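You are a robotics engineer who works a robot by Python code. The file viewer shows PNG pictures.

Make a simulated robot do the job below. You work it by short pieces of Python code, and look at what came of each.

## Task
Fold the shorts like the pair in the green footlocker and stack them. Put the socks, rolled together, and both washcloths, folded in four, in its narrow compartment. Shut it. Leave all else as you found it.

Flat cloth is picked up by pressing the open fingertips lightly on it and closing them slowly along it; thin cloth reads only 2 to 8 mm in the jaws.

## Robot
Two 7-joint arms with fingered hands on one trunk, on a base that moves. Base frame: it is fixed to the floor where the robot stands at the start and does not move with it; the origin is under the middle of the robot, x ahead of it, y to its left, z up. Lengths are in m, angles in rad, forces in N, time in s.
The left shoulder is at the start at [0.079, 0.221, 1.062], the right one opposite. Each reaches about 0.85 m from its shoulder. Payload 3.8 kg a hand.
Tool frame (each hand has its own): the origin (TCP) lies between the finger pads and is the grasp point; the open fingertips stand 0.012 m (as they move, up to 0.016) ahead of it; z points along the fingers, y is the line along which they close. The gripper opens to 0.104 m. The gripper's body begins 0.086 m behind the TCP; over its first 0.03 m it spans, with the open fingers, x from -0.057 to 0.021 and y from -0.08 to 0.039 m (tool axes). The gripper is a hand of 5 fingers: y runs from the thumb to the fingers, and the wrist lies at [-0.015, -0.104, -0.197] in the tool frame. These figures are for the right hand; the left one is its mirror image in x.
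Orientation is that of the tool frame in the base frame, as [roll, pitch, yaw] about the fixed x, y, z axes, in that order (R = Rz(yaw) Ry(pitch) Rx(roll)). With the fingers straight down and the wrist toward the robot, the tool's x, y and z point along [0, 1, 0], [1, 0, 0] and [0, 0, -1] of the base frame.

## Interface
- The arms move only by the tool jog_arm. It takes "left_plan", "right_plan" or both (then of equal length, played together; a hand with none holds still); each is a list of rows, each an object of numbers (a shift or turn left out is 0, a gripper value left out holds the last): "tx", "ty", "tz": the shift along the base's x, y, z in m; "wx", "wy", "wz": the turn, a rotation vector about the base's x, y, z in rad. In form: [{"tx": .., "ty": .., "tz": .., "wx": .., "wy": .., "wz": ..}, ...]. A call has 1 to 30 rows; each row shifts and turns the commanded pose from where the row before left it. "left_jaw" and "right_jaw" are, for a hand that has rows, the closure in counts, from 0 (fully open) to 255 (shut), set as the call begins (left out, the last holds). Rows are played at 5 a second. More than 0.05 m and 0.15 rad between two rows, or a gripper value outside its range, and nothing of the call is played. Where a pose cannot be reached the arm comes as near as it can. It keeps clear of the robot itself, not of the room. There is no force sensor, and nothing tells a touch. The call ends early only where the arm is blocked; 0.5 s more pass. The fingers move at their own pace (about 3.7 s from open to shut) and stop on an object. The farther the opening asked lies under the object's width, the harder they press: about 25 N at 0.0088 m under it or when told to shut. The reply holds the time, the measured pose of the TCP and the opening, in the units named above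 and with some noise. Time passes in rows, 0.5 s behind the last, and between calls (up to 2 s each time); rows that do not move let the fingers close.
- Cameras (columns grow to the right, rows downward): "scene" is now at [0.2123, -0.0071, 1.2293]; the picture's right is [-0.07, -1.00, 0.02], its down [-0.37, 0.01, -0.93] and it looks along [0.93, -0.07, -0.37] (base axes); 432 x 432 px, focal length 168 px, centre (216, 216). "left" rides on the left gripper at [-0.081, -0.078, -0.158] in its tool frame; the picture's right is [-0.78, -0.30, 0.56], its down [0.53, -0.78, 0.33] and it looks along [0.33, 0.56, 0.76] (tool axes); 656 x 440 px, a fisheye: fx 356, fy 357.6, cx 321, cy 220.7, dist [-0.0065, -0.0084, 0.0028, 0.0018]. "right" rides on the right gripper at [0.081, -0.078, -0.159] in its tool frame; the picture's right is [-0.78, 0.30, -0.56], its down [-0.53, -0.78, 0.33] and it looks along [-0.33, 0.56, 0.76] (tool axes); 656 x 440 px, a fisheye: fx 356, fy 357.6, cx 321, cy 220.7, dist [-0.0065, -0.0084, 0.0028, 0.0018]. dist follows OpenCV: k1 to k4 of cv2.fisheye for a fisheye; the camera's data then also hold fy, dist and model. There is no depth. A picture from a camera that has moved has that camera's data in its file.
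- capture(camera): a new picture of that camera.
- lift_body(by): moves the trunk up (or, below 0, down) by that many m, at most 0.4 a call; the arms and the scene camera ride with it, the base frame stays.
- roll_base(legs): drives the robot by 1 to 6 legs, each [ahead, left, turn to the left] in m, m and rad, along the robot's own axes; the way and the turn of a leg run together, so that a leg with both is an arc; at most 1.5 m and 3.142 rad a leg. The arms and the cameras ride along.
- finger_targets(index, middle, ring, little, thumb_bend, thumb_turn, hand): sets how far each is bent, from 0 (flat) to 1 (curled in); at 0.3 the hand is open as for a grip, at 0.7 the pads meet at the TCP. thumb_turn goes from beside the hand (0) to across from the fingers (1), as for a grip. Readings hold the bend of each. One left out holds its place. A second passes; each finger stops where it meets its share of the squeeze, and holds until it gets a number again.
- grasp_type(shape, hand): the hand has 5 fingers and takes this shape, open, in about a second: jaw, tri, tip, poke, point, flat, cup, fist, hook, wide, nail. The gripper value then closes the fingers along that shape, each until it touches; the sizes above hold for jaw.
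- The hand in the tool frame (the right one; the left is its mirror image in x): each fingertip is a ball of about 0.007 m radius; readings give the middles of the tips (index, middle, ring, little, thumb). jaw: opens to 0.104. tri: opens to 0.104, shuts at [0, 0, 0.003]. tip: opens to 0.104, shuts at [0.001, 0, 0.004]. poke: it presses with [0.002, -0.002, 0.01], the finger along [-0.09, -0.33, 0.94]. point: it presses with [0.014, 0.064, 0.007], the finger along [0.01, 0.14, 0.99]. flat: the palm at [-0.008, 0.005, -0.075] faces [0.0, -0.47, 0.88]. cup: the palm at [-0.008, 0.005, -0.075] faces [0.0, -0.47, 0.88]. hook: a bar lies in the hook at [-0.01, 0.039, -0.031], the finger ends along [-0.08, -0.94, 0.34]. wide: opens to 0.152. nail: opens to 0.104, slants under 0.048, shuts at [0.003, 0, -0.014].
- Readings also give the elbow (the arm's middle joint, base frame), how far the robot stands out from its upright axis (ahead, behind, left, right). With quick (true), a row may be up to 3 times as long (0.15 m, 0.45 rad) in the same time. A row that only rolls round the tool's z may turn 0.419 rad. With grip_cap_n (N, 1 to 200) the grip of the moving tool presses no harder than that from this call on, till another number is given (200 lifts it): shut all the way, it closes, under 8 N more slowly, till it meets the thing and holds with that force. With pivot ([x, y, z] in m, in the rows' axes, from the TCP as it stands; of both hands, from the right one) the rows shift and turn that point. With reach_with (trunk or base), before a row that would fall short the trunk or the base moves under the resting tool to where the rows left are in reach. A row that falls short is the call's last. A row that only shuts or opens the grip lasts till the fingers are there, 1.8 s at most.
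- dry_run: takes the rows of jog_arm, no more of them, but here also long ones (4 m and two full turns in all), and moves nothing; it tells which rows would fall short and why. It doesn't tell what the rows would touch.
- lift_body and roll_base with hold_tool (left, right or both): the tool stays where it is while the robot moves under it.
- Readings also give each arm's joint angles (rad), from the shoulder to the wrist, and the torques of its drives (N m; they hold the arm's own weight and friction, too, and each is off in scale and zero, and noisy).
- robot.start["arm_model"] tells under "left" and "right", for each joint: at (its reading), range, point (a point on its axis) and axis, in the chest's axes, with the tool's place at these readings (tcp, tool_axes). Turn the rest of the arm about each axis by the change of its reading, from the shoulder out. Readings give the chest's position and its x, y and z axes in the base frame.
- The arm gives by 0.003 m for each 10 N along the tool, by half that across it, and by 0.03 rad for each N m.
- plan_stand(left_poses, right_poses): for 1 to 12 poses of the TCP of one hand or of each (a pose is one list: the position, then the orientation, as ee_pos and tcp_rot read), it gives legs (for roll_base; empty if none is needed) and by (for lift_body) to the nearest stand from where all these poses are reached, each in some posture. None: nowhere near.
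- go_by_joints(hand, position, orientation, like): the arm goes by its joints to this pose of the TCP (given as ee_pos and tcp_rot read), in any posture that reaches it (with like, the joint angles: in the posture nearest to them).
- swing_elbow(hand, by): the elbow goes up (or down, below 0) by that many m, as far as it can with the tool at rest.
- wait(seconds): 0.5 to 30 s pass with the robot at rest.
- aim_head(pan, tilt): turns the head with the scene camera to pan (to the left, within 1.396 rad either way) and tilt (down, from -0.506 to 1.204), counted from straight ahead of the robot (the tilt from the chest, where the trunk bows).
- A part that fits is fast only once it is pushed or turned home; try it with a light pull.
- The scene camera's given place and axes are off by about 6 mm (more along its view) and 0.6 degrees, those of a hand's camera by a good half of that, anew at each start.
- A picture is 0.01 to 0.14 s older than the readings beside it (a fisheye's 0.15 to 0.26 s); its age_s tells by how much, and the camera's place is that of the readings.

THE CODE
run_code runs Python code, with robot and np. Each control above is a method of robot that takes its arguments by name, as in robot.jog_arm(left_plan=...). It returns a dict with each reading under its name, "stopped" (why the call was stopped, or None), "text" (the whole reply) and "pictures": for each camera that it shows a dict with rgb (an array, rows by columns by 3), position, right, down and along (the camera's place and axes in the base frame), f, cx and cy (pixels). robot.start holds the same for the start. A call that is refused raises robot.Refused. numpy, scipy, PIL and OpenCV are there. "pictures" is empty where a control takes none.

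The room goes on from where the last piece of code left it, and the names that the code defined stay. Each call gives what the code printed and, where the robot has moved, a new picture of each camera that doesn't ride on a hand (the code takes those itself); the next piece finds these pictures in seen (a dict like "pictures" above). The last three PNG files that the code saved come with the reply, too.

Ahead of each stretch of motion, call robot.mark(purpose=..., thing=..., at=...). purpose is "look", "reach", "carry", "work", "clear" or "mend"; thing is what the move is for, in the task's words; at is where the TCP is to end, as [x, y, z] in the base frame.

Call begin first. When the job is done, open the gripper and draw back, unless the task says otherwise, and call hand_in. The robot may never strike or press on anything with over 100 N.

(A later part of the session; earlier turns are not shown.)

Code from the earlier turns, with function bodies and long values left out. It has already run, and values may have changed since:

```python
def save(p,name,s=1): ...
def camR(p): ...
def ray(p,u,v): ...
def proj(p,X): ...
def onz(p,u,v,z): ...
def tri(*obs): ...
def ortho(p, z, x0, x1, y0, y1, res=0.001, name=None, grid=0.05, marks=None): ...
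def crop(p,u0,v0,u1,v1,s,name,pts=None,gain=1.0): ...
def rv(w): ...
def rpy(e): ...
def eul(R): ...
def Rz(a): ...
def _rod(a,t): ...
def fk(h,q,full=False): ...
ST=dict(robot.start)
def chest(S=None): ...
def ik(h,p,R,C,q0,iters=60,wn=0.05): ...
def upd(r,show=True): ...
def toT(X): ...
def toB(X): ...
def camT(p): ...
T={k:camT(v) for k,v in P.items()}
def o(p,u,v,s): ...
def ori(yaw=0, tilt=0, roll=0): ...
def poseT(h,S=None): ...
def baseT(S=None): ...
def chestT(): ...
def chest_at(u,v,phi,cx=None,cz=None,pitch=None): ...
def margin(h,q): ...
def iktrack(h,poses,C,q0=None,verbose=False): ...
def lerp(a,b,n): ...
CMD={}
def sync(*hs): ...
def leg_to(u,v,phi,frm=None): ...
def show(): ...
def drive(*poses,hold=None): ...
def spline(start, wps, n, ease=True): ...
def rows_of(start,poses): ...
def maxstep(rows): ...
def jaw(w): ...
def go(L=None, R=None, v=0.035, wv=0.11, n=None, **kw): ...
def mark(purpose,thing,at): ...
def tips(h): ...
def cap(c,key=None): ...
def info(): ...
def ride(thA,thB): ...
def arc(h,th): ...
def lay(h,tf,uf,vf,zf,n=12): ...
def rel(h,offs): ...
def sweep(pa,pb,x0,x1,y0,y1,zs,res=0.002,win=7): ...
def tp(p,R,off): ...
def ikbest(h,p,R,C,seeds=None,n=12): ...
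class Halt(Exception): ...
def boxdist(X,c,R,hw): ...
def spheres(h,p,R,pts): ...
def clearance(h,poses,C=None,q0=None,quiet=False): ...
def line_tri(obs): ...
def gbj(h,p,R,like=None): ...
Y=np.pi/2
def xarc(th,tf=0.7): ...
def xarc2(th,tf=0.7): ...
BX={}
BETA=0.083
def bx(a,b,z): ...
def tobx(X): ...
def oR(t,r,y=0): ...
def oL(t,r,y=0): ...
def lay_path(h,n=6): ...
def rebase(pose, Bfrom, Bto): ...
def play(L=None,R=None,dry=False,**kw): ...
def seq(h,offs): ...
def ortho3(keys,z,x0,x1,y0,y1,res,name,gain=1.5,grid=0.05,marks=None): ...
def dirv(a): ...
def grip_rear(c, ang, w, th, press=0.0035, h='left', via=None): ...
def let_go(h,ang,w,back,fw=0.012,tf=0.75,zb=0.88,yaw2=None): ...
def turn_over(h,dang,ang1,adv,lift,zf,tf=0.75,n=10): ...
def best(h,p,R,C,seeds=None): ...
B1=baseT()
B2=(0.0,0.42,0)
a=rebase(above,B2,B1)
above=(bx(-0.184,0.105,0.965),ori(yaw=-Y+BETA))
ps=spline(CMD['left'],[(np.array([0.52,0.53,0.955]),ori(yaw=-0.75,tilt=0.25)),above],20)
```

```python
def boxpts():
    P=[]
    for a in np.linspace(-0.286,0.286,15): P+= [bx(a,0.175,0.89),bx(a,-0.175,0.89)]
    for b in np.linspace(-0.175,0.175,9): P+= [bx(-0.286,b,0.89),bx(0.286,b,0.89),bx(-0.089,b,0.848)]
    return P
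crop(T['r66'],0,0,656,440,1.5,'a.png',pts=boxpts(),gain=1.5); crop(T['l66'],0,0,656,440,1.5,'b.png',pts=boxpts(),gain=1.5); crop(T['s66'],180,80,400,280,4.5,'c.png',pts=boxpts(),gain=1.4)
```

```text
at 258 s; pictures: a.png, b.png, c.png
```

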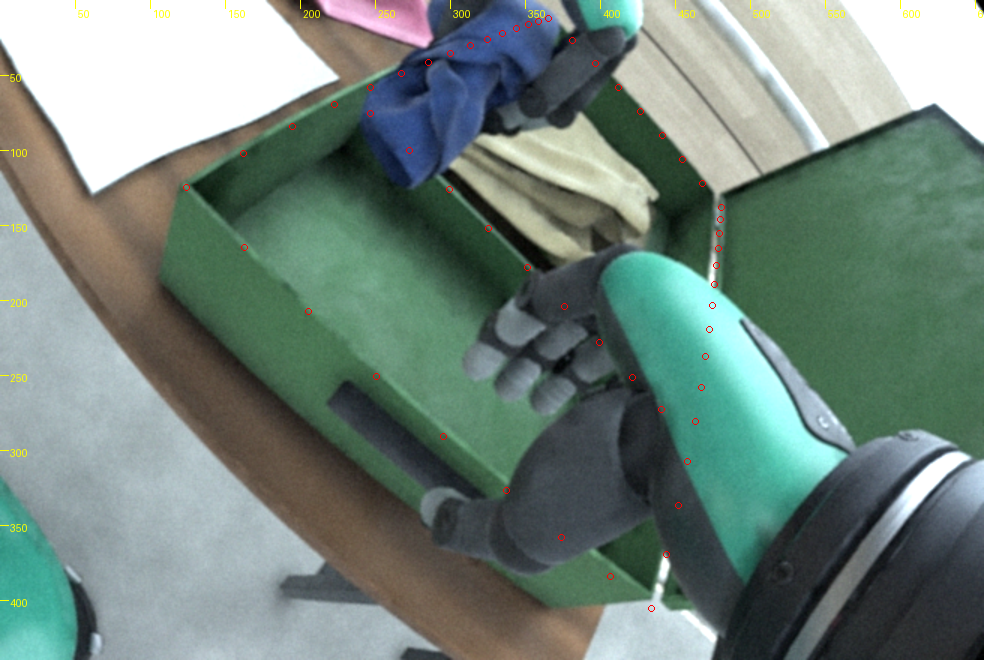

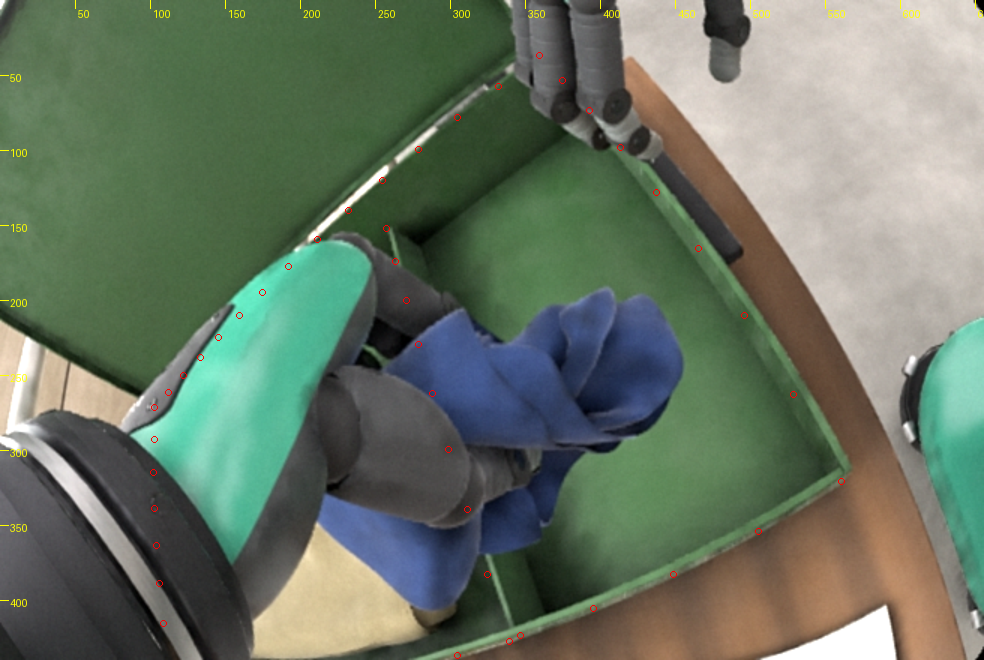

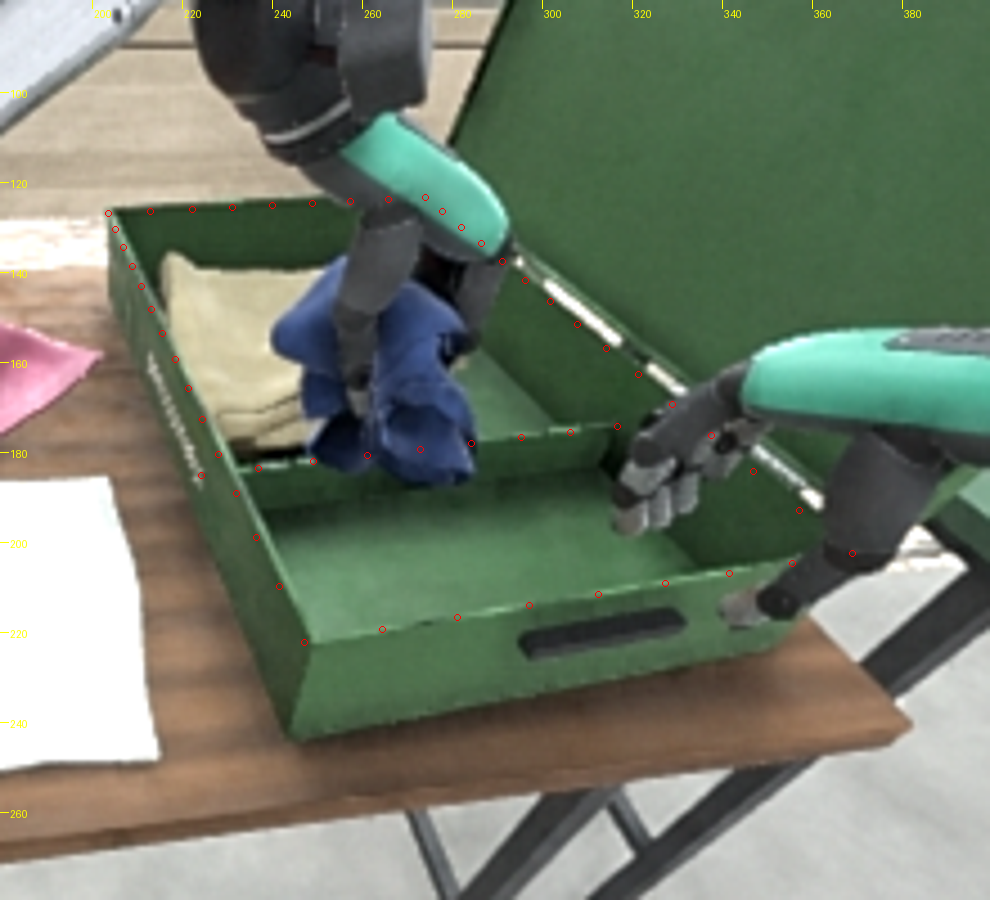

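```python
l,s_,r=T['l66'],T['s66'],T['r66']
for k,v in {'near':[(l,452,240),(s_,281,184),(r,273,123)],'cuff':[(l,362,348),(s_,252,182)],'lobe':[(l,288,405),(s_,240,156)],'lobe2':[(l,350,365),(s_,248,171)]}.items():
    X,e=tri(*v); print(k,tobx(X).round(3),e)
print(tobx(CMD['left'][0]))
```

```text
near [-0.25   0.1    0.956] [0.0145, 0.0076, 0.0083]
cuff [-0.168  0.128  0.913] [0.0051, 0.0051]
lobe [-0.147  0.16   0.98 ] [0.0002, 0.0002]
lobe2 [-0.175  0.146  0.954] [0.0019, 0.0019]
[-0.184  0.105  0.965]
at 258 s; pictures: none, as the robot has not moved
```

```python
Rp=ori(yaw=-Y+BETA)
go(L=[(bx(-0.182,0.104,0.90),Rp),(bx(-0.182,0.108,0.86),Rp),(bx(-0.182,0.105,0.8265),Rp)],v=0.025); info()
cap('right','r67'); save(T['r67'],'a.png',1.5)
mark('clear','socks',bx(-0.182,0.097,0.93))
b=(bx(-0.182,0.097,0.828),Rp)
play(L=lerp(CMD['left'],b,10)+[b]*2,lw=0.085); info()
cap('right','r68'); save(T['r68'],'b.png',1.5); cap('left','l68'); save(T['l68'],'c.png',1.5)
```

```text
t 259.7 stopped None base [-0.02   0.394  0.   ] chest z 1.0738
  left [0.5202 0.2006 0.8272] z_ax [-0. -0. -1.] w 0.0065 dcmd [0.0002 0.0001 0.0007] rot [-0.004  0.002 -0.002] q [ 1.61 -0.02 -1.4   1.07  1.6  -1.04 -0.49]
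  right [0.395  0.0957 0.9489] z_ax [ 0.1   0.04 -0.99] w 0.0445 dcmd [-0.0004  0.0001  0.0003] rot [0. 0. 0.] q [ 1.69  1.89 -1.19  2.45  1.57 -0.99  0.34]
  left tq [14.15, -1.95, 5.43, 1.59, 0.16, 0.55, 0.02] bend [0.65, 0.67, 0.71, 0.71, 0.67, 1.0] tipz [0.8154 0.8162 0.8196 0.8316 0.8168]
  right tq [6.08, -0.34, 7.62, -2.23, -0.16, 1.11, 0.1] bend [0.52, 0.53, 0.52, 0.52, 0.53, 1.0] tipz [0.941  0.9418 0.9439 0.9576 0.9355]
t 263.2 stopped None base [-0.02   0.394  0.   ] chest z 1.0746
  left [0.5203 0.1926 0.8278] z_ax [-0. -0. -1.] w 0.0865 dcmd [-0.0003  0.     -0.0002] rot [-0.004  0.002 -0.004] q [ 1.66 -0.05 -1.46  1.03  1.67 -1.01 -0.5 ]
  right [0.395  0.0956 0.9489] z_ax [ 0.1   0.04 -0.99] w 0.0445 dcmd [-0.0003 -0.      0.0003] rot [0. 0. 0.] q [ 1.69  1.88 -1.19  2.45  1.57 -0.98  0.34]
  left tq [15.19, -1.03, 5.4, 1.46, 0.24, 0.63, 0.1] bend [0.37, 0.37, 0.37, 0.38, 0.36, 0.98] tipz [0.8166 0.8173 0.8217 0.8355 0.8178]
  right tq [6.15, -0.08, 7.63, -2.16, -0.16, 1.08, 0.11] bend [0.52, 0.53, 0.52, 0.52, 0.53, 1.0] tipz [0.941  0.9418 0.9439 0.9576 0.9355]
at 263 s; pictures: scene, a.png, b.png, c.png
```

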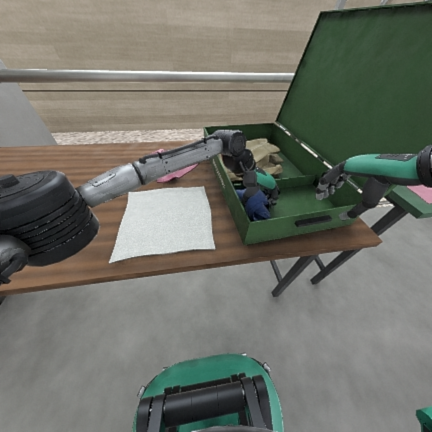

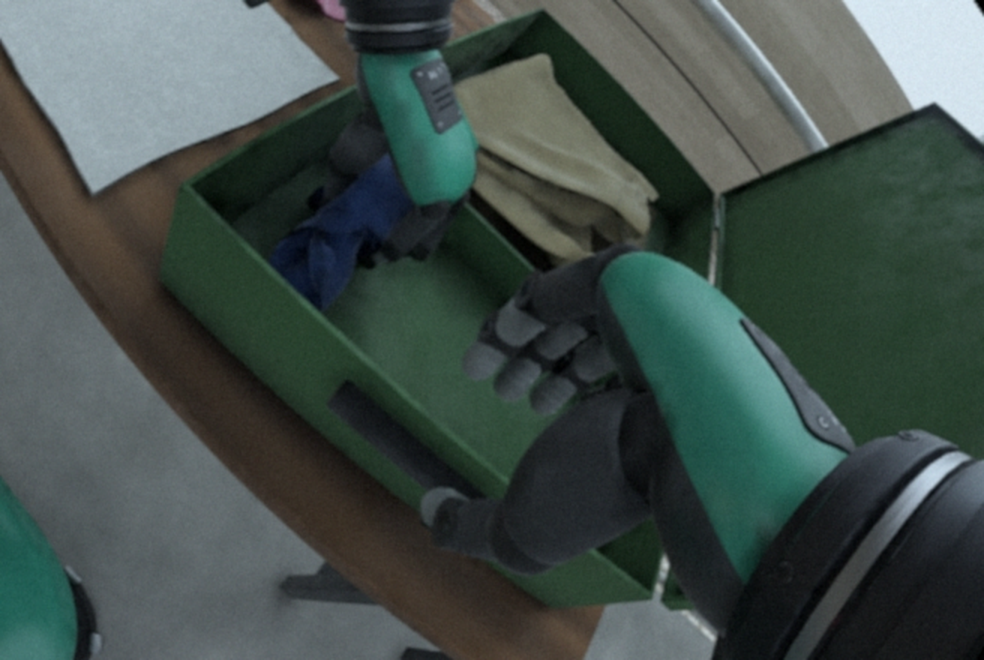

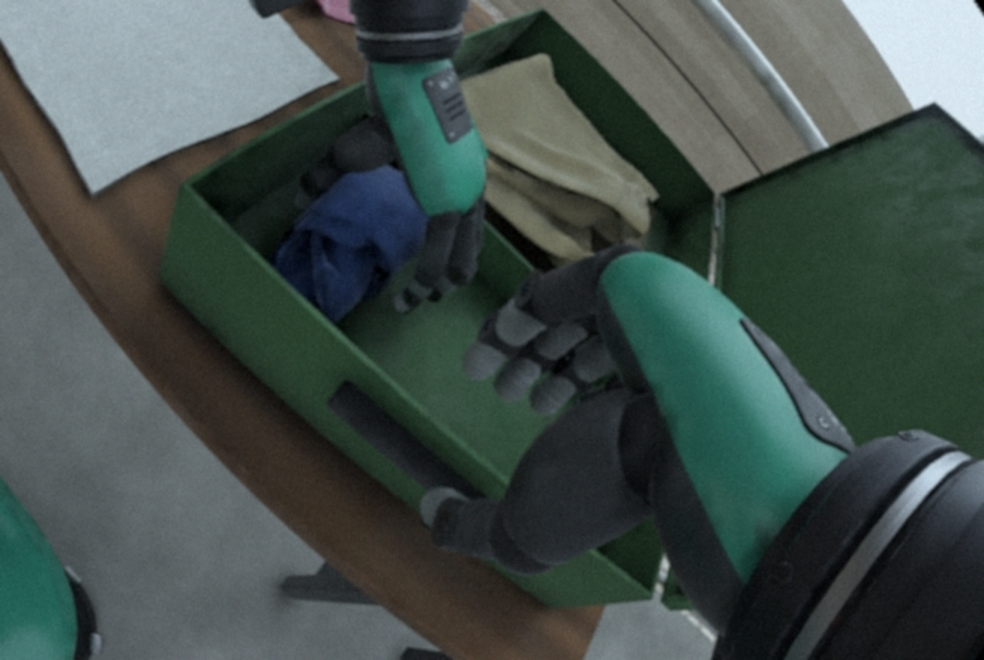

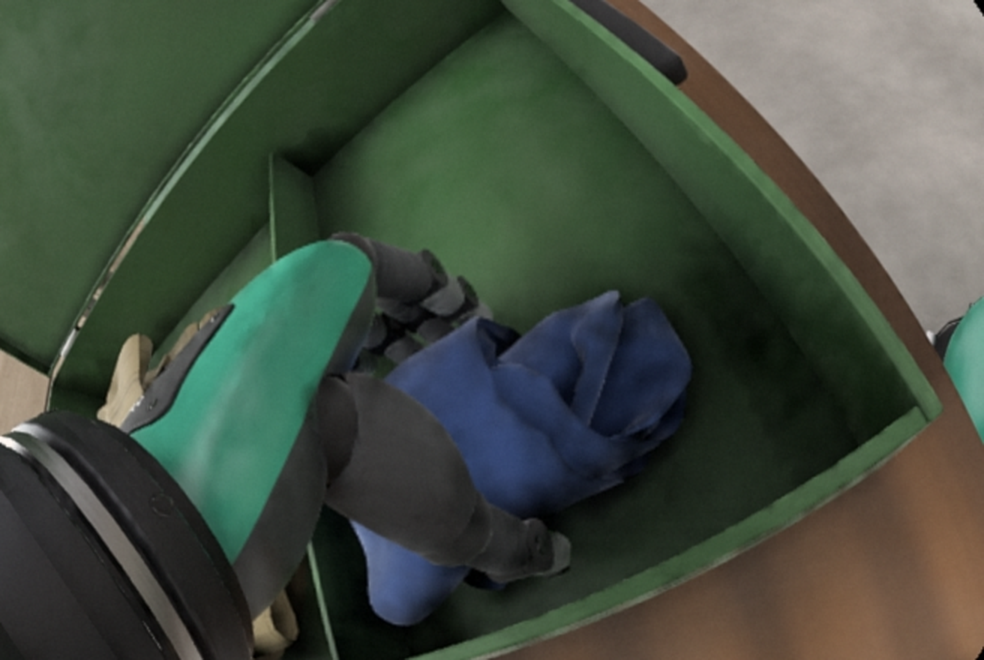

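```python
go(L=[(bx(-0.182,0.097,0.87),Rp),(bx(-0.182,0.10,0.925),Rp)],v=0.03)
cap('right','r69'); save(T['r69'],'b.png',1.5); cap('left','l69'); save(T['l69'],'c.png',1.5); cap('scene','s69')
ortho3(['s69','r69'],0.802,0.34,0.74,0.24,0.70,0.0007,'a.png',gain=1.0)
```

```text
t 264.9 stopped None base [-0.02   0.394  0.   ] chest z 1.0725
  left [0.5204 0.1951 0.9254] z_ax [-0. -0. -1.] w 0.0865 dcmd [ 0.0001 -0.0005  0.0004] rot [-0.002  0.002 -0.004] q [ 1.89 -0.04 -1.49  1.03  1.87 -1.09 -0.47]
  right [0.395  0.0957 0.949 ] z_ax [ 0.1   0.04 -0.99] w 0.0445 dcmd [-0.0004  0.0001  0.0004] rot [ 0.001 -0.002 -0.   ] q [ 1.69  1.89 -1.18  2.45  1.58 -0.99  0.34]
at 265 s; pictures: scene, b.png, c.png, a.png
```

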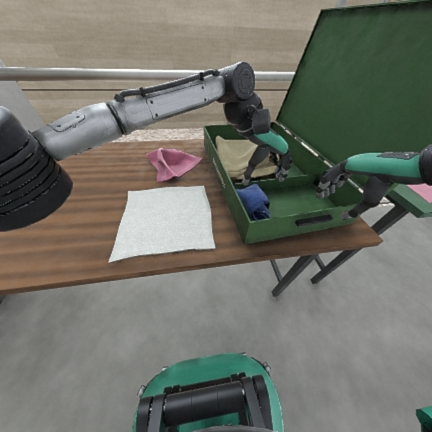

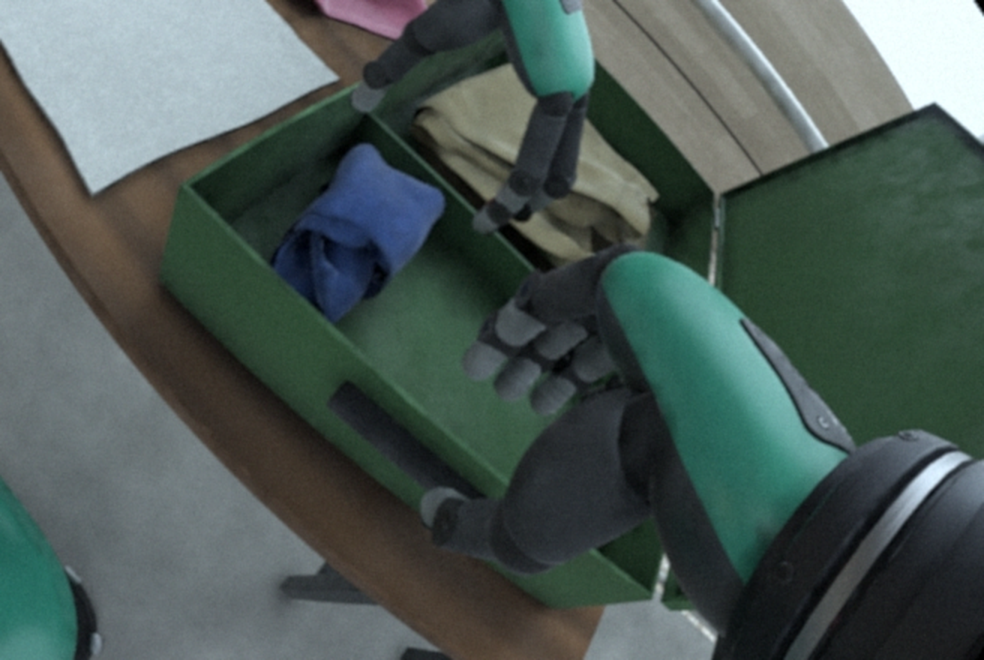

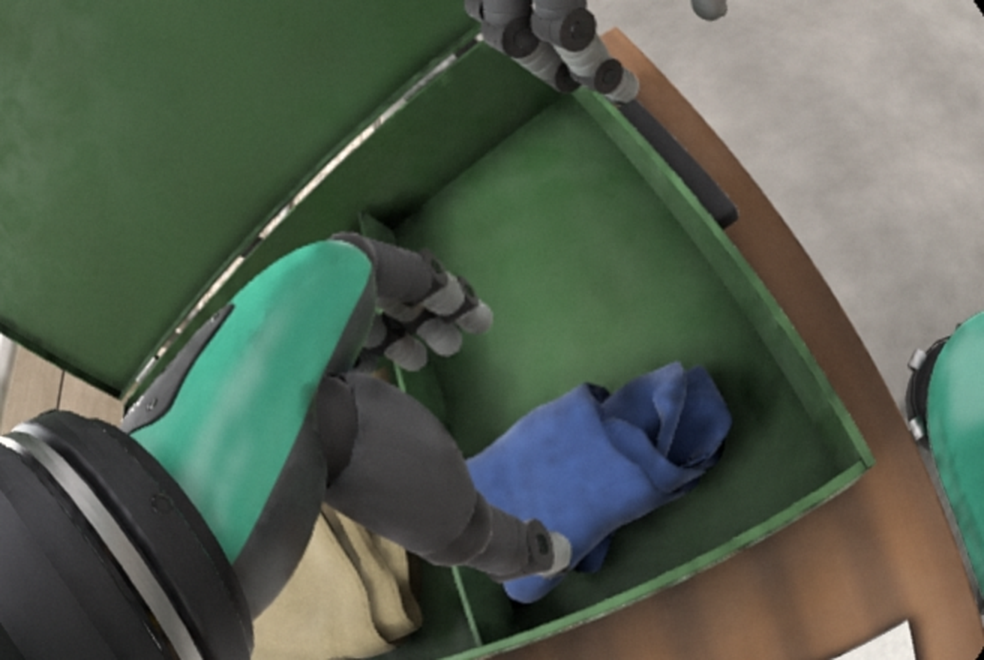

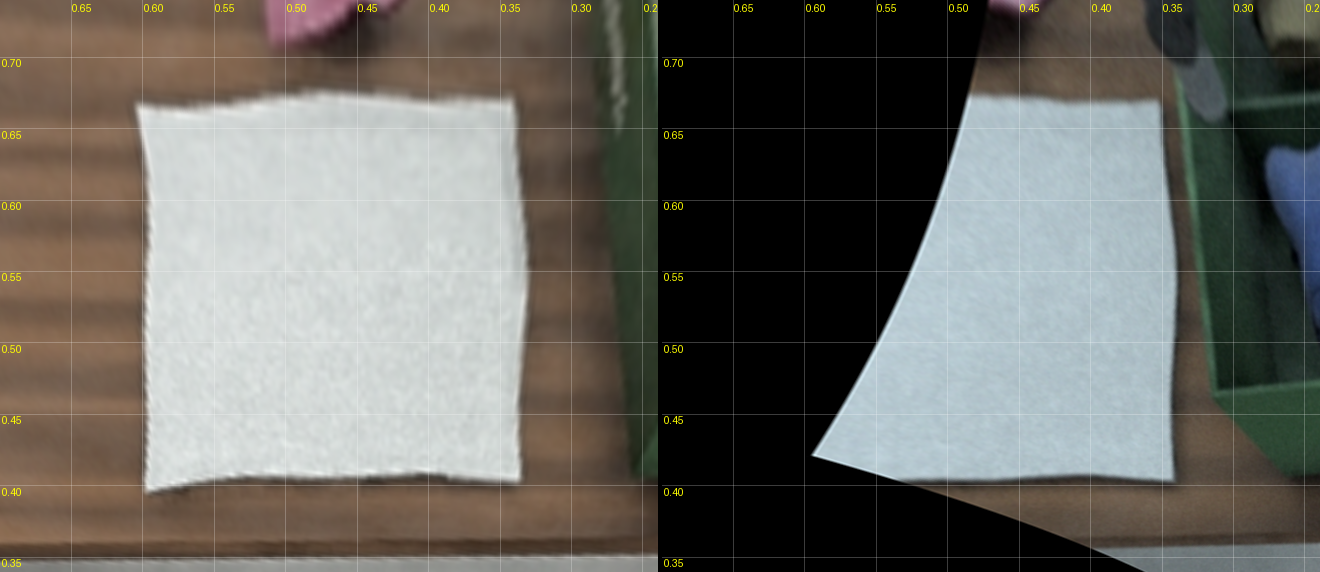

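```python
def selfgap(Lp,Rp,C=None):
    C=C or chestT(); a=iktrack('left',Lp,C); b=iktrack('right',Rp,C); w=(9,None)
    for i,((pl,Rl),(pr,Rr)) in enumerate(zip(Lp,Rp)):
        SL=spheres('left',np.array(pl),Rl,a[i][3])+[(np.array(pl)+Rl@[0.015,0.01,-0.02],0.04,'tips')]; SR=spheres('right',np.array(pr),Rr,b[i][3])+[(np.array(pr)+Rr@[-0.015,0.01,-0.02],0.04,'tips')]
        for c1,r1,n1 in SL:
            for c2,r2,n2 in SR:
                d=np.linalg.norm(c1-c2)-r1-r2
                if d<w[0]: w=(round(float(d),3),i,n1,n2)
    return w
mark('reach','white washcloth',[0.657,0.578,0.86])
drive((-0.12,0.47,0))
upd(robot.aim_head(pan=0.0,tilt=0.55),False)
yl,yr=-0.1,0.1
preL=(np.array([0.655,0.578,0.865]),ori(yaw=yl,tilt=-0.08)); preR=(np.array([0.659,0.366,0.865]),ori(yaw=yr,tilt=-0.08))
Lp=spline(CMD['left'],[(np.array([0.53,0.47,0.93]),ori(yaw=-0.7)),preL],17)
Rp_=spline(CMD['right'],[(np.array([0.42,0.25,0.95]),ori(yaw=0.25,tilt=0.05)),(np.array([0.57,0.35,0.925]),ori(yaw=0.15)),preR],17)
print(selfgap(Lp,Rp_)); play(L=Lp,R=Rp_,dry=True)
```

```text
t 266.6 stopped None base [-0.121  0.472  0.001] chest z 1.0728
  left [0.4191 0.2724 0.9258] z_ax [ 0. -0. -1.] w 0.0865 dcmd [0. 0. 0.] rot [0. 0. 0.] q [ 1.89 -0.04 -1.49  1.03  1.87 -1.09 -0.47]
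  right [0.2937 0.1726 0.9497] z_ax [ 0.1   0.04 -0.99] w 0.0445 dcmd [0. 0. 0.] rot [0. 0. 0.] q [ 1.69  1.89 -1.18  2.45  1.58 -0.99  0.34]
(-0.003, 13, 'cam', 'cam')
left near: {} ikerr 0.000 margin 0.40 qend [ 1.77  0.07 -1.33  0.43  1.19 -1.08  0.27]
right near: {'wallL': (0.046, 'knuckles')} ikerr 0.000 margin 0.08 qend [ 1.74 -0.01 -1.05  0.31  0.95 -1.1   0.2 ]
{'left_plan': array([0.035, 0.127]), 'right_plan': array([0.042, 0.025])}
every row is in reach
left fingertips at the last pose, as now bent (base frame): [[0.593, 0.681, 0.856], [0.592, 0.698, 0.856], [0.592, 0.715, 0.86], [0.592, 0.729, 0.875], [0.493, 0.679, 0.865]]
right fingertips at the last pose, as now bent (base frame): [[0.612, 0.489, 0.859], [0.617, 0.473, 0.859], [0.623, 0.457, 0.862], [0.63, 0.444, 0.874], [0.556, 0.467, 0.865]]
at 268 s; pictures: scene
```

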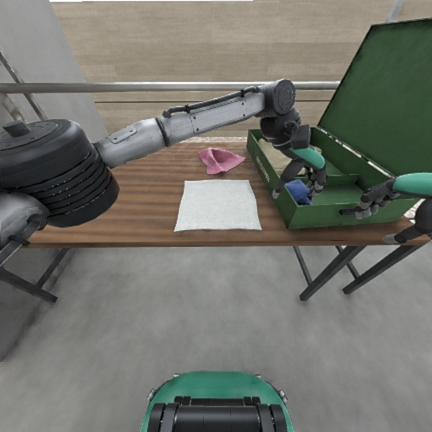

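```python
yl,yr=-0.14,0.14
preL=(np.array([0.653,0.578,0.855]),ori(yaw=yl,tilt=0.0)); preR=(np.array([0.657,0.366,0.855]),ori(yaw=yr,tilt=0.0))
Lp=spline(CMD['left'],[(np.array([0.52,0.50,0.93]),ori(yaw=-0.7)),(np.array([0.61,0.578,0.89]),ori(yaw=-0.3)),preL],18)
Rp_=spline(CMD['right'],[(np.array([0.42,0.24,0.95]),ori(yaw=0.25,tilt=0.05)),(np.array([0.57,0.345,0.92]),ori(yaw=0.17)),preR],18)
print(selfgap(Lp,Rp_)); play(L=Lp,R=Rp_,lw=0.026,rw=0.026)
for c,k in [('scene','s70'),('left','l70'),('right','r70')]: cap(c,k)
ortho3(['s70','l70','r70'],0.804,0.52,0.78,0.28,0.66,0.0007,'a.png',gain=1.0)
save(T['l70'],'b.png',1.5); save(T['r70'],'c.png',1.5)
```

```text
(0.009, 17, 'cam', 'cam')
t 271.8 stopped None base [-0.121  0.471  0.001] chest z 1.073
  left [0.6542 0.5771 0.8548] z_ax [ 0. -0. -1.] w 0.0265 dcmd [ 0.0012 -0.0009 -0.0002] rot [-0.    -0.002  0.001] q [ 1.86  0.23 -1.74  0.71  1.47 -0.89  0.43]
  right [0.6578 0.3657 0.8548] z_ax [-0. -0. -1.] w 0.0267 dcmd [ 0.0008 -0.0003 -0.0002] rot [-0.     0.004 -0.004] q [ 1.7   0.19 -1.27  0.66  1.07 -1.03  0.35]
at 272 s; pictures: scene, a.png, b.png, c.png
```

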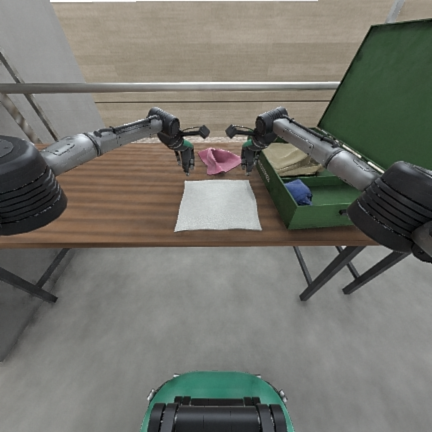

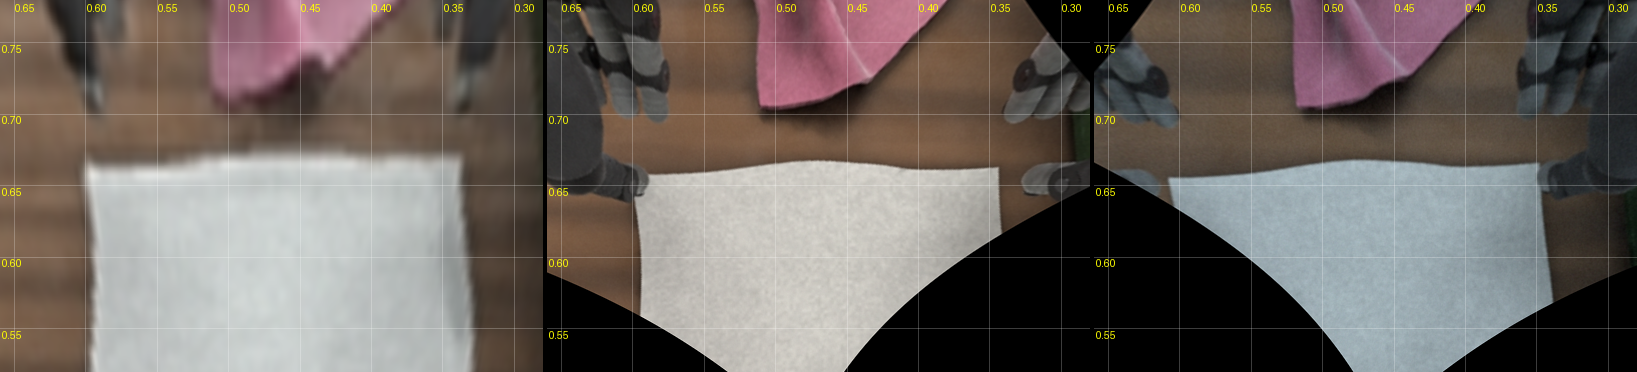

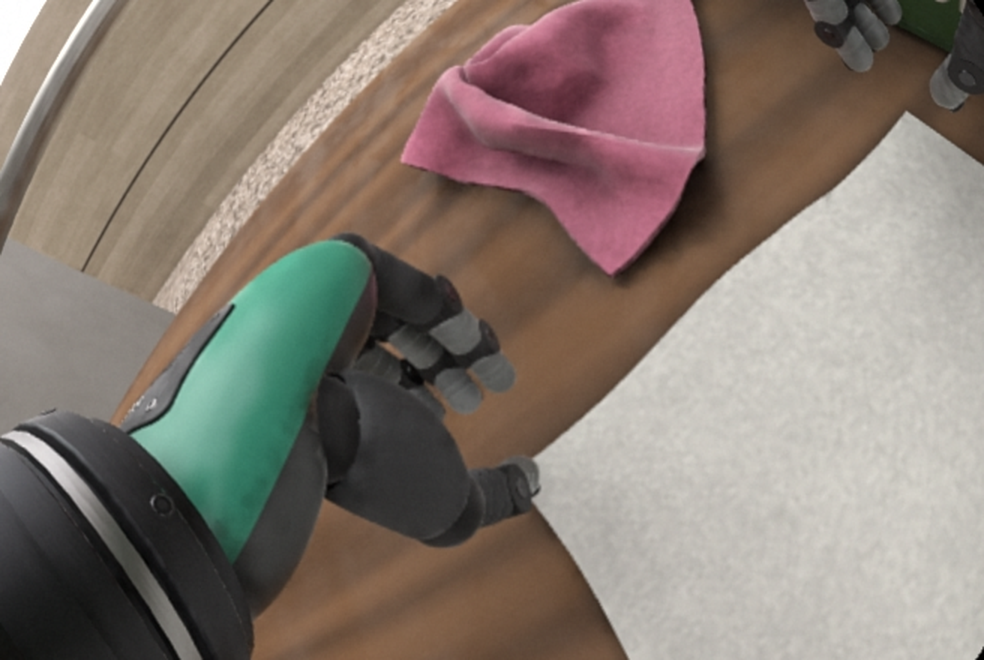

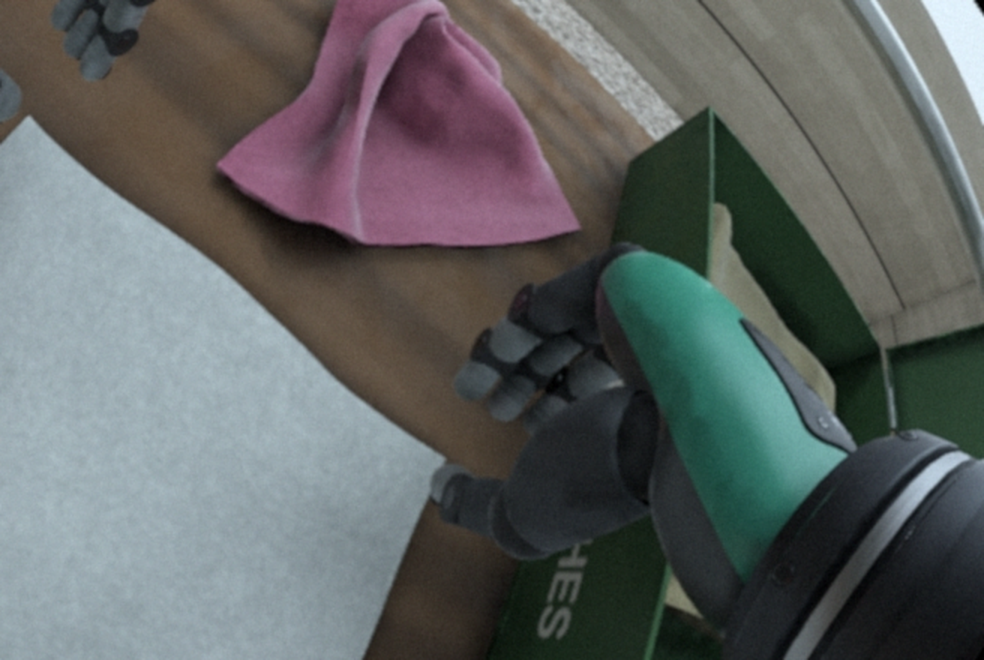

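```python
gL=(np.array([0.646,0.578,0.8105]),ori(yaw=yl,tilt=-0.06)); gR=(np.array([0.654,0.368,0.8105]),ori(yaw=yr,tilt=-0.06))
mark('reach','white washcloth',gL[0])
go(L=[gL],R=[gR],v=0.015); info()
dl=-gL[1][:,1]*[1,1,0]; dr=-gR[1][:,1]*[1,1,0]
bL=(gL[0]+dl*0.009,ori(yaw=yl,tilt=-0.04)); bR=(gR[0]+dr*0.009,ori(yaw=yr,tilt=-0.04))
play(L=lerp(gL,bL,6)+[bL]*2,R=lerp(gR,bR,6)+[bR]*2,lw=0,rw=0); info()
for c,k in [('left','l71'),('right','r71')]: cap(c,k)
crop(T['l71'],250,200,500,440,4,'b.png'); crop(T['r71'],150,200,400,440,4,'c.png',gain=1.3)
```

```text
t 273.3 stopped None base [-0.121  0.471  0.001] chest z 1.0732
  left [0.6468 0.5772 0.8119] z_ax [-0.06  0.   -1.  ] w 0.0267 dcmd [ 0.0008 -0.0008  0.0014] rot [-0.006 -0.004  0.001] q [ 1.78  0.18 -1.72  0.62  1.48 -0.89  0.37]
  right [0.6553 0.3676 0.8121] z_ax [-0.06 -0.01 -1.  ] w 0.0271 dcmd [ 0.0013 -0.0004  0.0016] rot [-0.004 -0.003 -0.004] q [ 1.66  0.09 -1.25  0.46  1.09 -0.99  0.26]
  left tq [15.3, 0.13, 2.02, 0.09, -0.24, 0.05, 0.09] bend [0.6, 0.6, 0.6, 0.6, 0.59, 1.0] tipz [0.7999 0.7999 0.8041 0.8158 0.8025]
  right tq [24.43, -1.05, 3.36, 0.54, -0.05, 0.42, 0.14] bend [0.6, 0.6, 0.6, 0.6, 0.6, 1.0] tipz [0.7998 0.8004 0.8036 0.8163 0.8024]
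t 275.3 stopped None base [-0.121  0.471  0.001] chest z 1.0727
  left [0.6376 0.5776 0.8129] z_ax [-0.04  0.   -1.  ] w 0.0 dcmd [ 0.0005 -0.0017  0.0024] rot [-0.005 -0.004 -0.001] q [ 1.82  0.26 -1.8   0.78  1.47 -0.86  0.48]
  right [0.6456 0.3672 0.8146] z_ax [-0.04 -0.01 -1.  ] w 0.0 dcmd [0.0005 0.0005 0.0041] rot [-0.002 -0.002  0.   ] q [ 1.65  0.2  -1.33  0.68  1.09 -1.    0.38]
  left tq [14.72, -0.24, 2.72, -0.74, -0.23, 0.11, 0.05] bend [0.67, 0.71, 0.72, 0.72, 0.7, 1.0] tipz [0.8015 0.8006 0.8055 0.8177 0.8037]
  right tq [21.25, -0.63, 3.61, -0.33, -0.1, 0.14, 0.03] bend [0.66, 0.71, 0.72, 0.72, 0.7, 1.0] tipz [0.803  0.8031 0.8076 0.8193 0.8043]
at 275 s; pictures: scene, b.png, c.png
```

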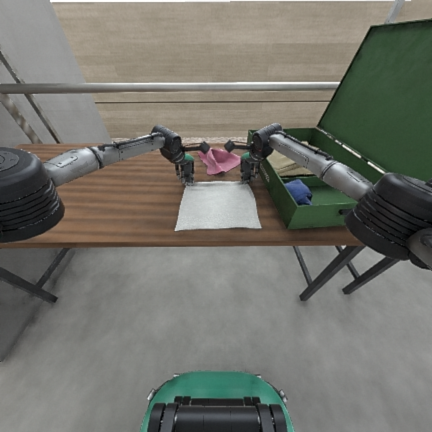

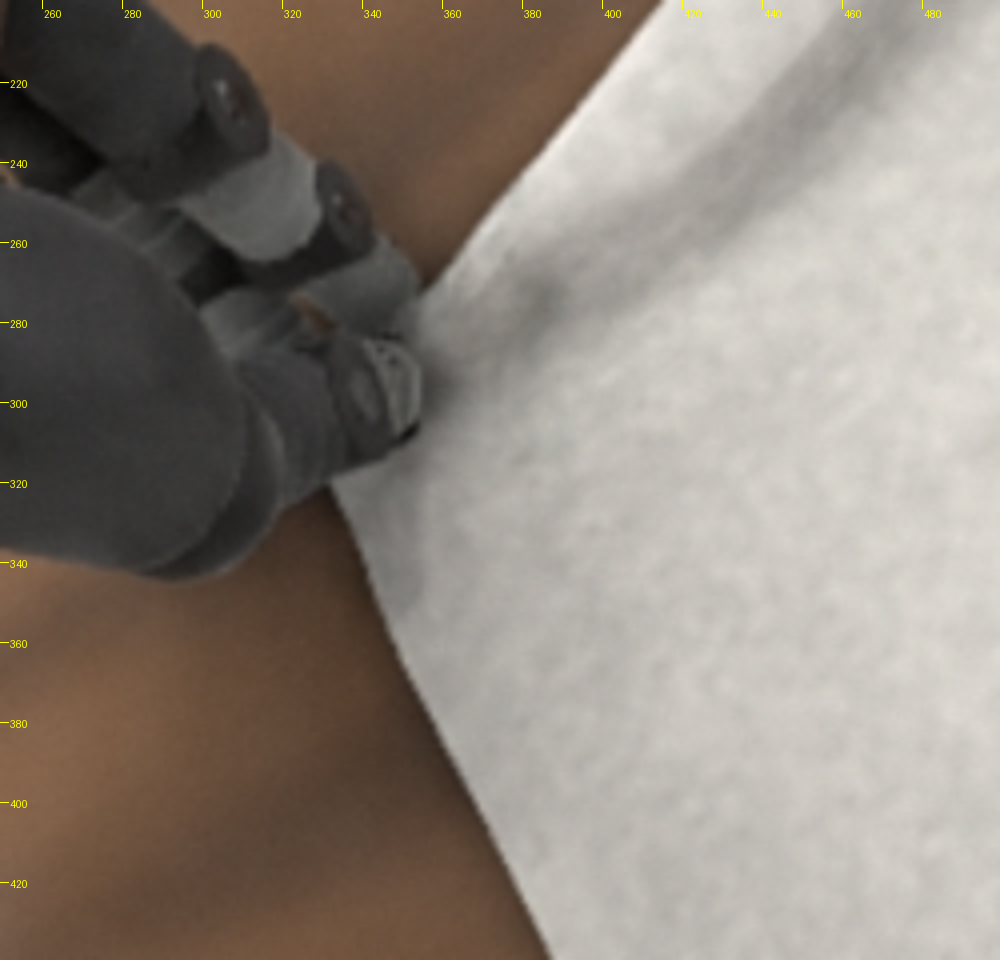

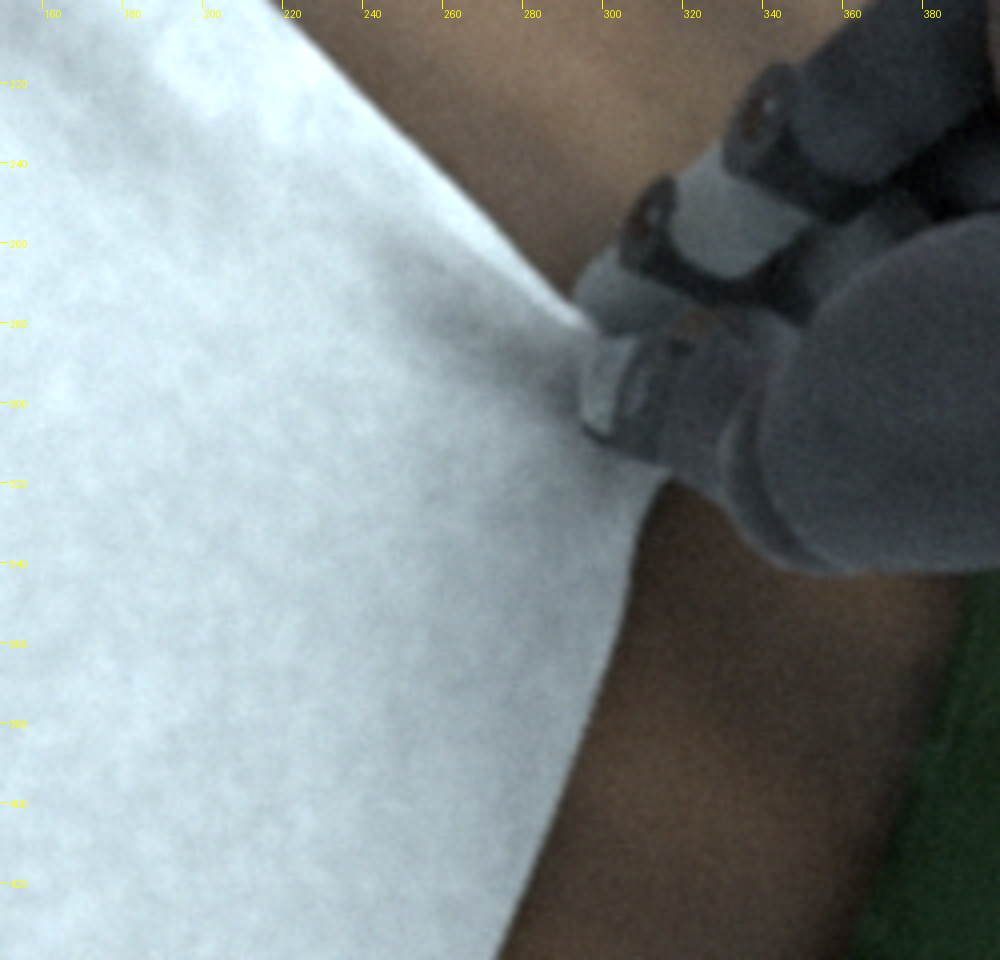

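```python
def arc_pose(p0,p1,H,s,yaw,t0,t1):
    th=np.pi*s; p=p0+(p1-p0)*(1-np.cos(th))/2; p[2]=p0[2]+(p1[2]-p0[2])*s+H*np.sin(th)
    return (p,ori(yaw=yaw,tilt=t0+(t1-t0)*s))
p0L=np.array([0.637,0.579,0.813]); p0R=np.array([0.645,0.367,0.814])
p1L=np.array([0.415,0.578,0.83]); p1R=np.array([0.421,0.364,0.83])
mark('work','white washcloth',p1L)
ss=[0.04,0.10,0.18,0.27,0.36,0.44,0.5]
play(L=[arc_pose(p0L,p1L,0.085,s,yl,-0.04,0.65) for s in ss],R=[arc_pose(p0R,p1R,0.085,s,yr,-0.04,0.65) for s in ss])
for c,k in [('scene','s72'),('left','l72'),('right','r72')]: cap(c,k)
save(T['l72'],'b.png',1.5); save(T['r72'],'c.png',1.5); crop(T['s72'],150,120,290,250,7,'a.png')
```

```text
t 277.8 stopped None base [-0.121  0.471  0.001] chest z 1.0722
  left [0.5271 0.5777 0.9055] z_ax [ 0.3  -0.04 -0.95] w 0.0 dcmd [ 0.0011 -0.0008 -0.001 ] rot [ 0.002 -0.001  0.003] q [ 2.08  0.78 -1.88  1.85  0.8  -0.93  1.29]
  right [0.5342 0.3647 0.9076] z_ax [ 0.3   0.04 -0.95] w 0.0 dcmd [ 0.0012 -0.0008  0.0006] rot [-0.003  0.001  0.004] q [ 1.62  0.78 -1.34  1.82  0.69 -1.12  1.01]
at 278 s; pictures: scene, b.png, c.png, a.png
```

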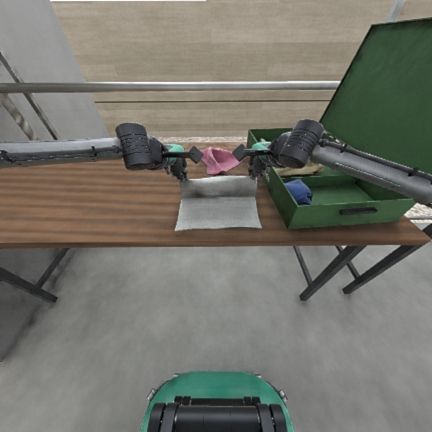

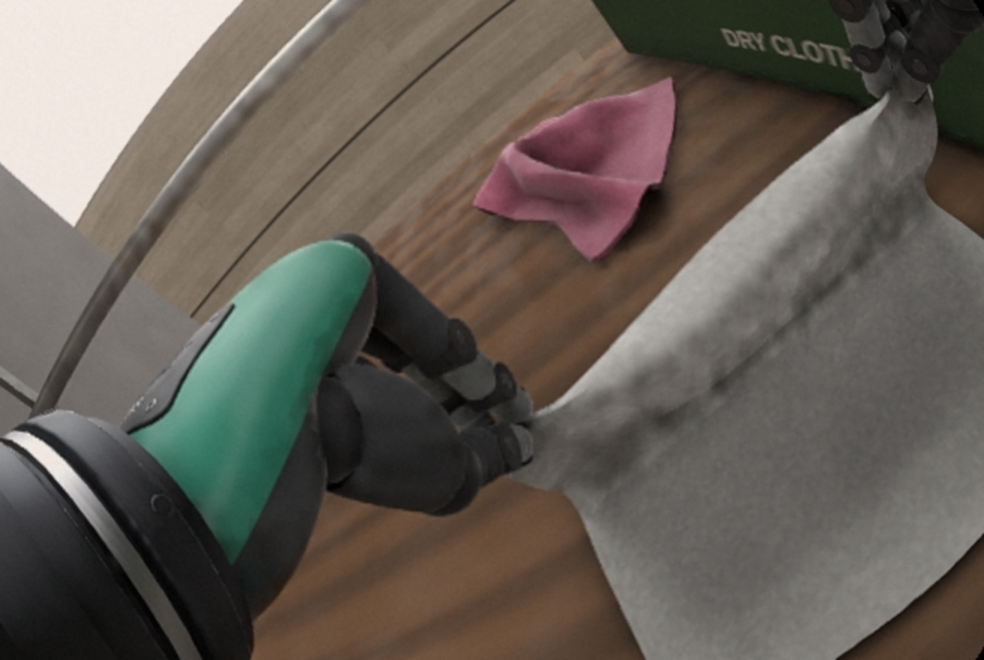

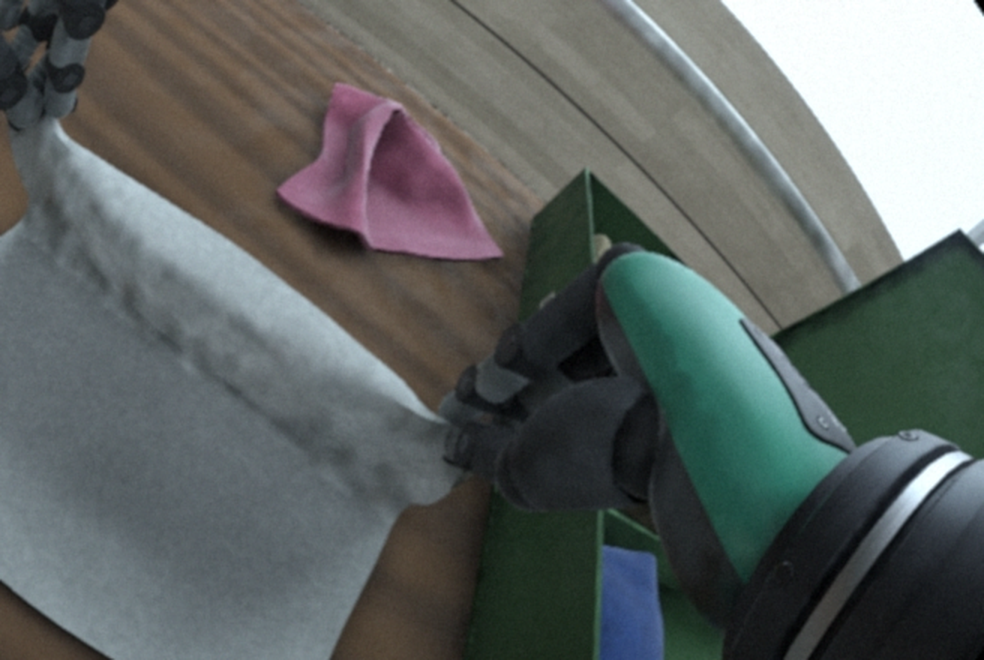

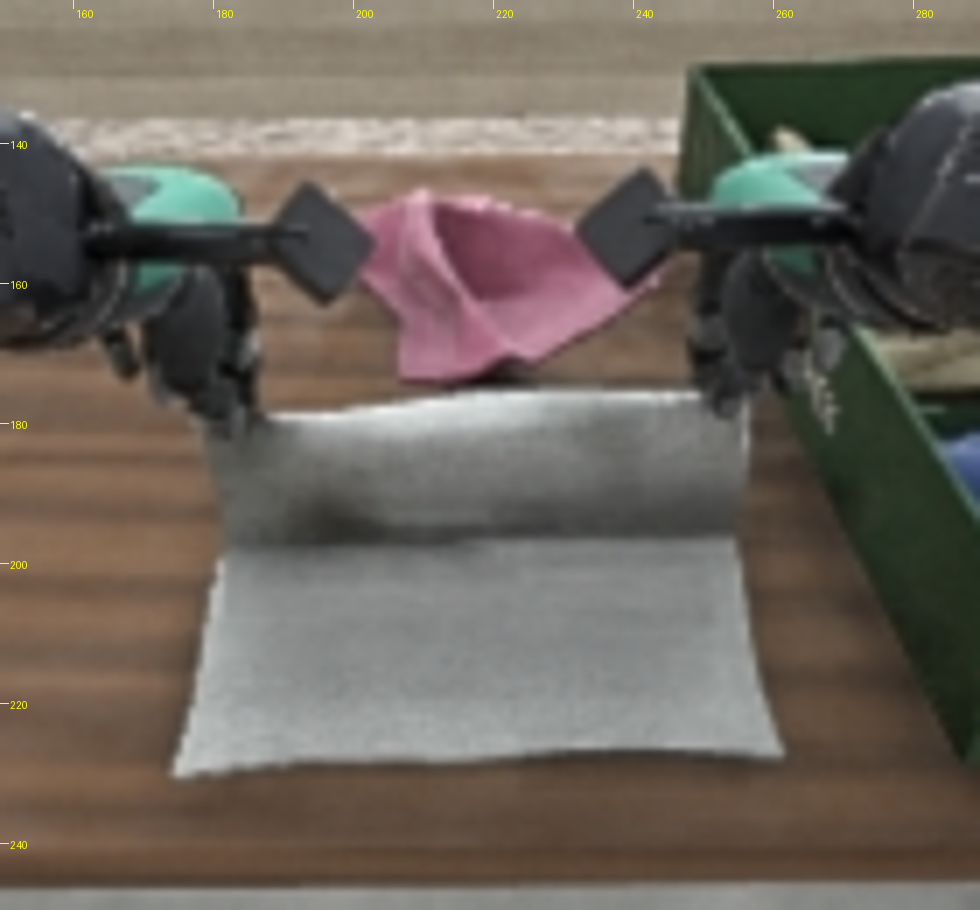

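```python
l,r,s_=T['l72'],T['r72'],T['s72']
def curve_tri(pa,A,pb,Bp):
    # for each point of A find the best match on polyline Bp
    Bd=np.concatenate([np.linspace(Bp[i],Bp[i+1],25) for i in range(len(Bp)-1)]); out=[]
    for a in A:
        c=[(tri((pa,*a),(pb,*b))) for b in Bd]; i=int(np.argmin([x[1][0] for x in c])); out.append(c[i])
    return out
A=np.array([(570,392),(620,335),(680,275),(740,215),(800,160),(860,115)])/1.5
Bp=np.array([(58,125),(100,160),(180,205),(260,258),(340,325),(400,380),(440,415)])/1.5
for x in curve_tri(l,A,r,Bp): print(x)
# via the scene camera
S=np.array([(190,179.3),(200,178.2),(210,176.3),(220,175.2),(230,175.2),(240,175.6),(248,175.8)])
print('scene');
for x in curve_tri(s_,S,l,np.array([(540,412),(570,392),(620,335),(680,275),(740,215),(800,160),(860,115),(890,92)])/1.5): print(x)
print(tips('left')[[0,4]],tips('right')[[0,4]])
ortho3(['s72','l72','r72'],0.804,0.34,0.60,0.28,0.66,0.0007,'a.png',gain=1.2)
```

```text
(array([0.2052, 0.4699, 1.233 ]), [0.0001, 0.0001])
(array([0.5239, 0.5219, 0.9064]), [0.0001, 0.0001])
(array([0.5003, 0.4977, 0.9333]), [0.0, 0.0])
(array([0.4793, 0.4825, 0.9557]), [0.0, 0.0])
(array([0.4561, 0.4772, 0.9779]), [0.0, 0.0])
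(array([0.5604, 0.3667, 0.8778]), [0.0007, 0.0007])
scene
(array([0.5252, 0.5517, 0.8986]), [0.0001, 0.0001])
(array([0.5335, 0.5211, 0.8972]), [0.0001, 0.0001])
(array([0.5272, 0.4892, 0.908 ]), [0.0001, 0.0001])
(array([0.5239, 0.4585, 0.914 ]), [0.0001, 0.0001])
(array([0.5247, 0.428 , 0.9136]), [0.0001, 0.0001])
(array([0.52  , 0.3982, 0.915 ]), [0.0001, 0.0001])
(array([0.5307, 0.372 , 0.9055]), [0.0019, 0.0019])
[[0.53186775 0.57001659 0.90279926]
 [0.51965456 0.57735535 0.90046037]] [[0.5405982  0.37289147 0.90437428]
 [0.53129091 0.36517236 0.90388478]]
at 278 s; pictures: a.png
```

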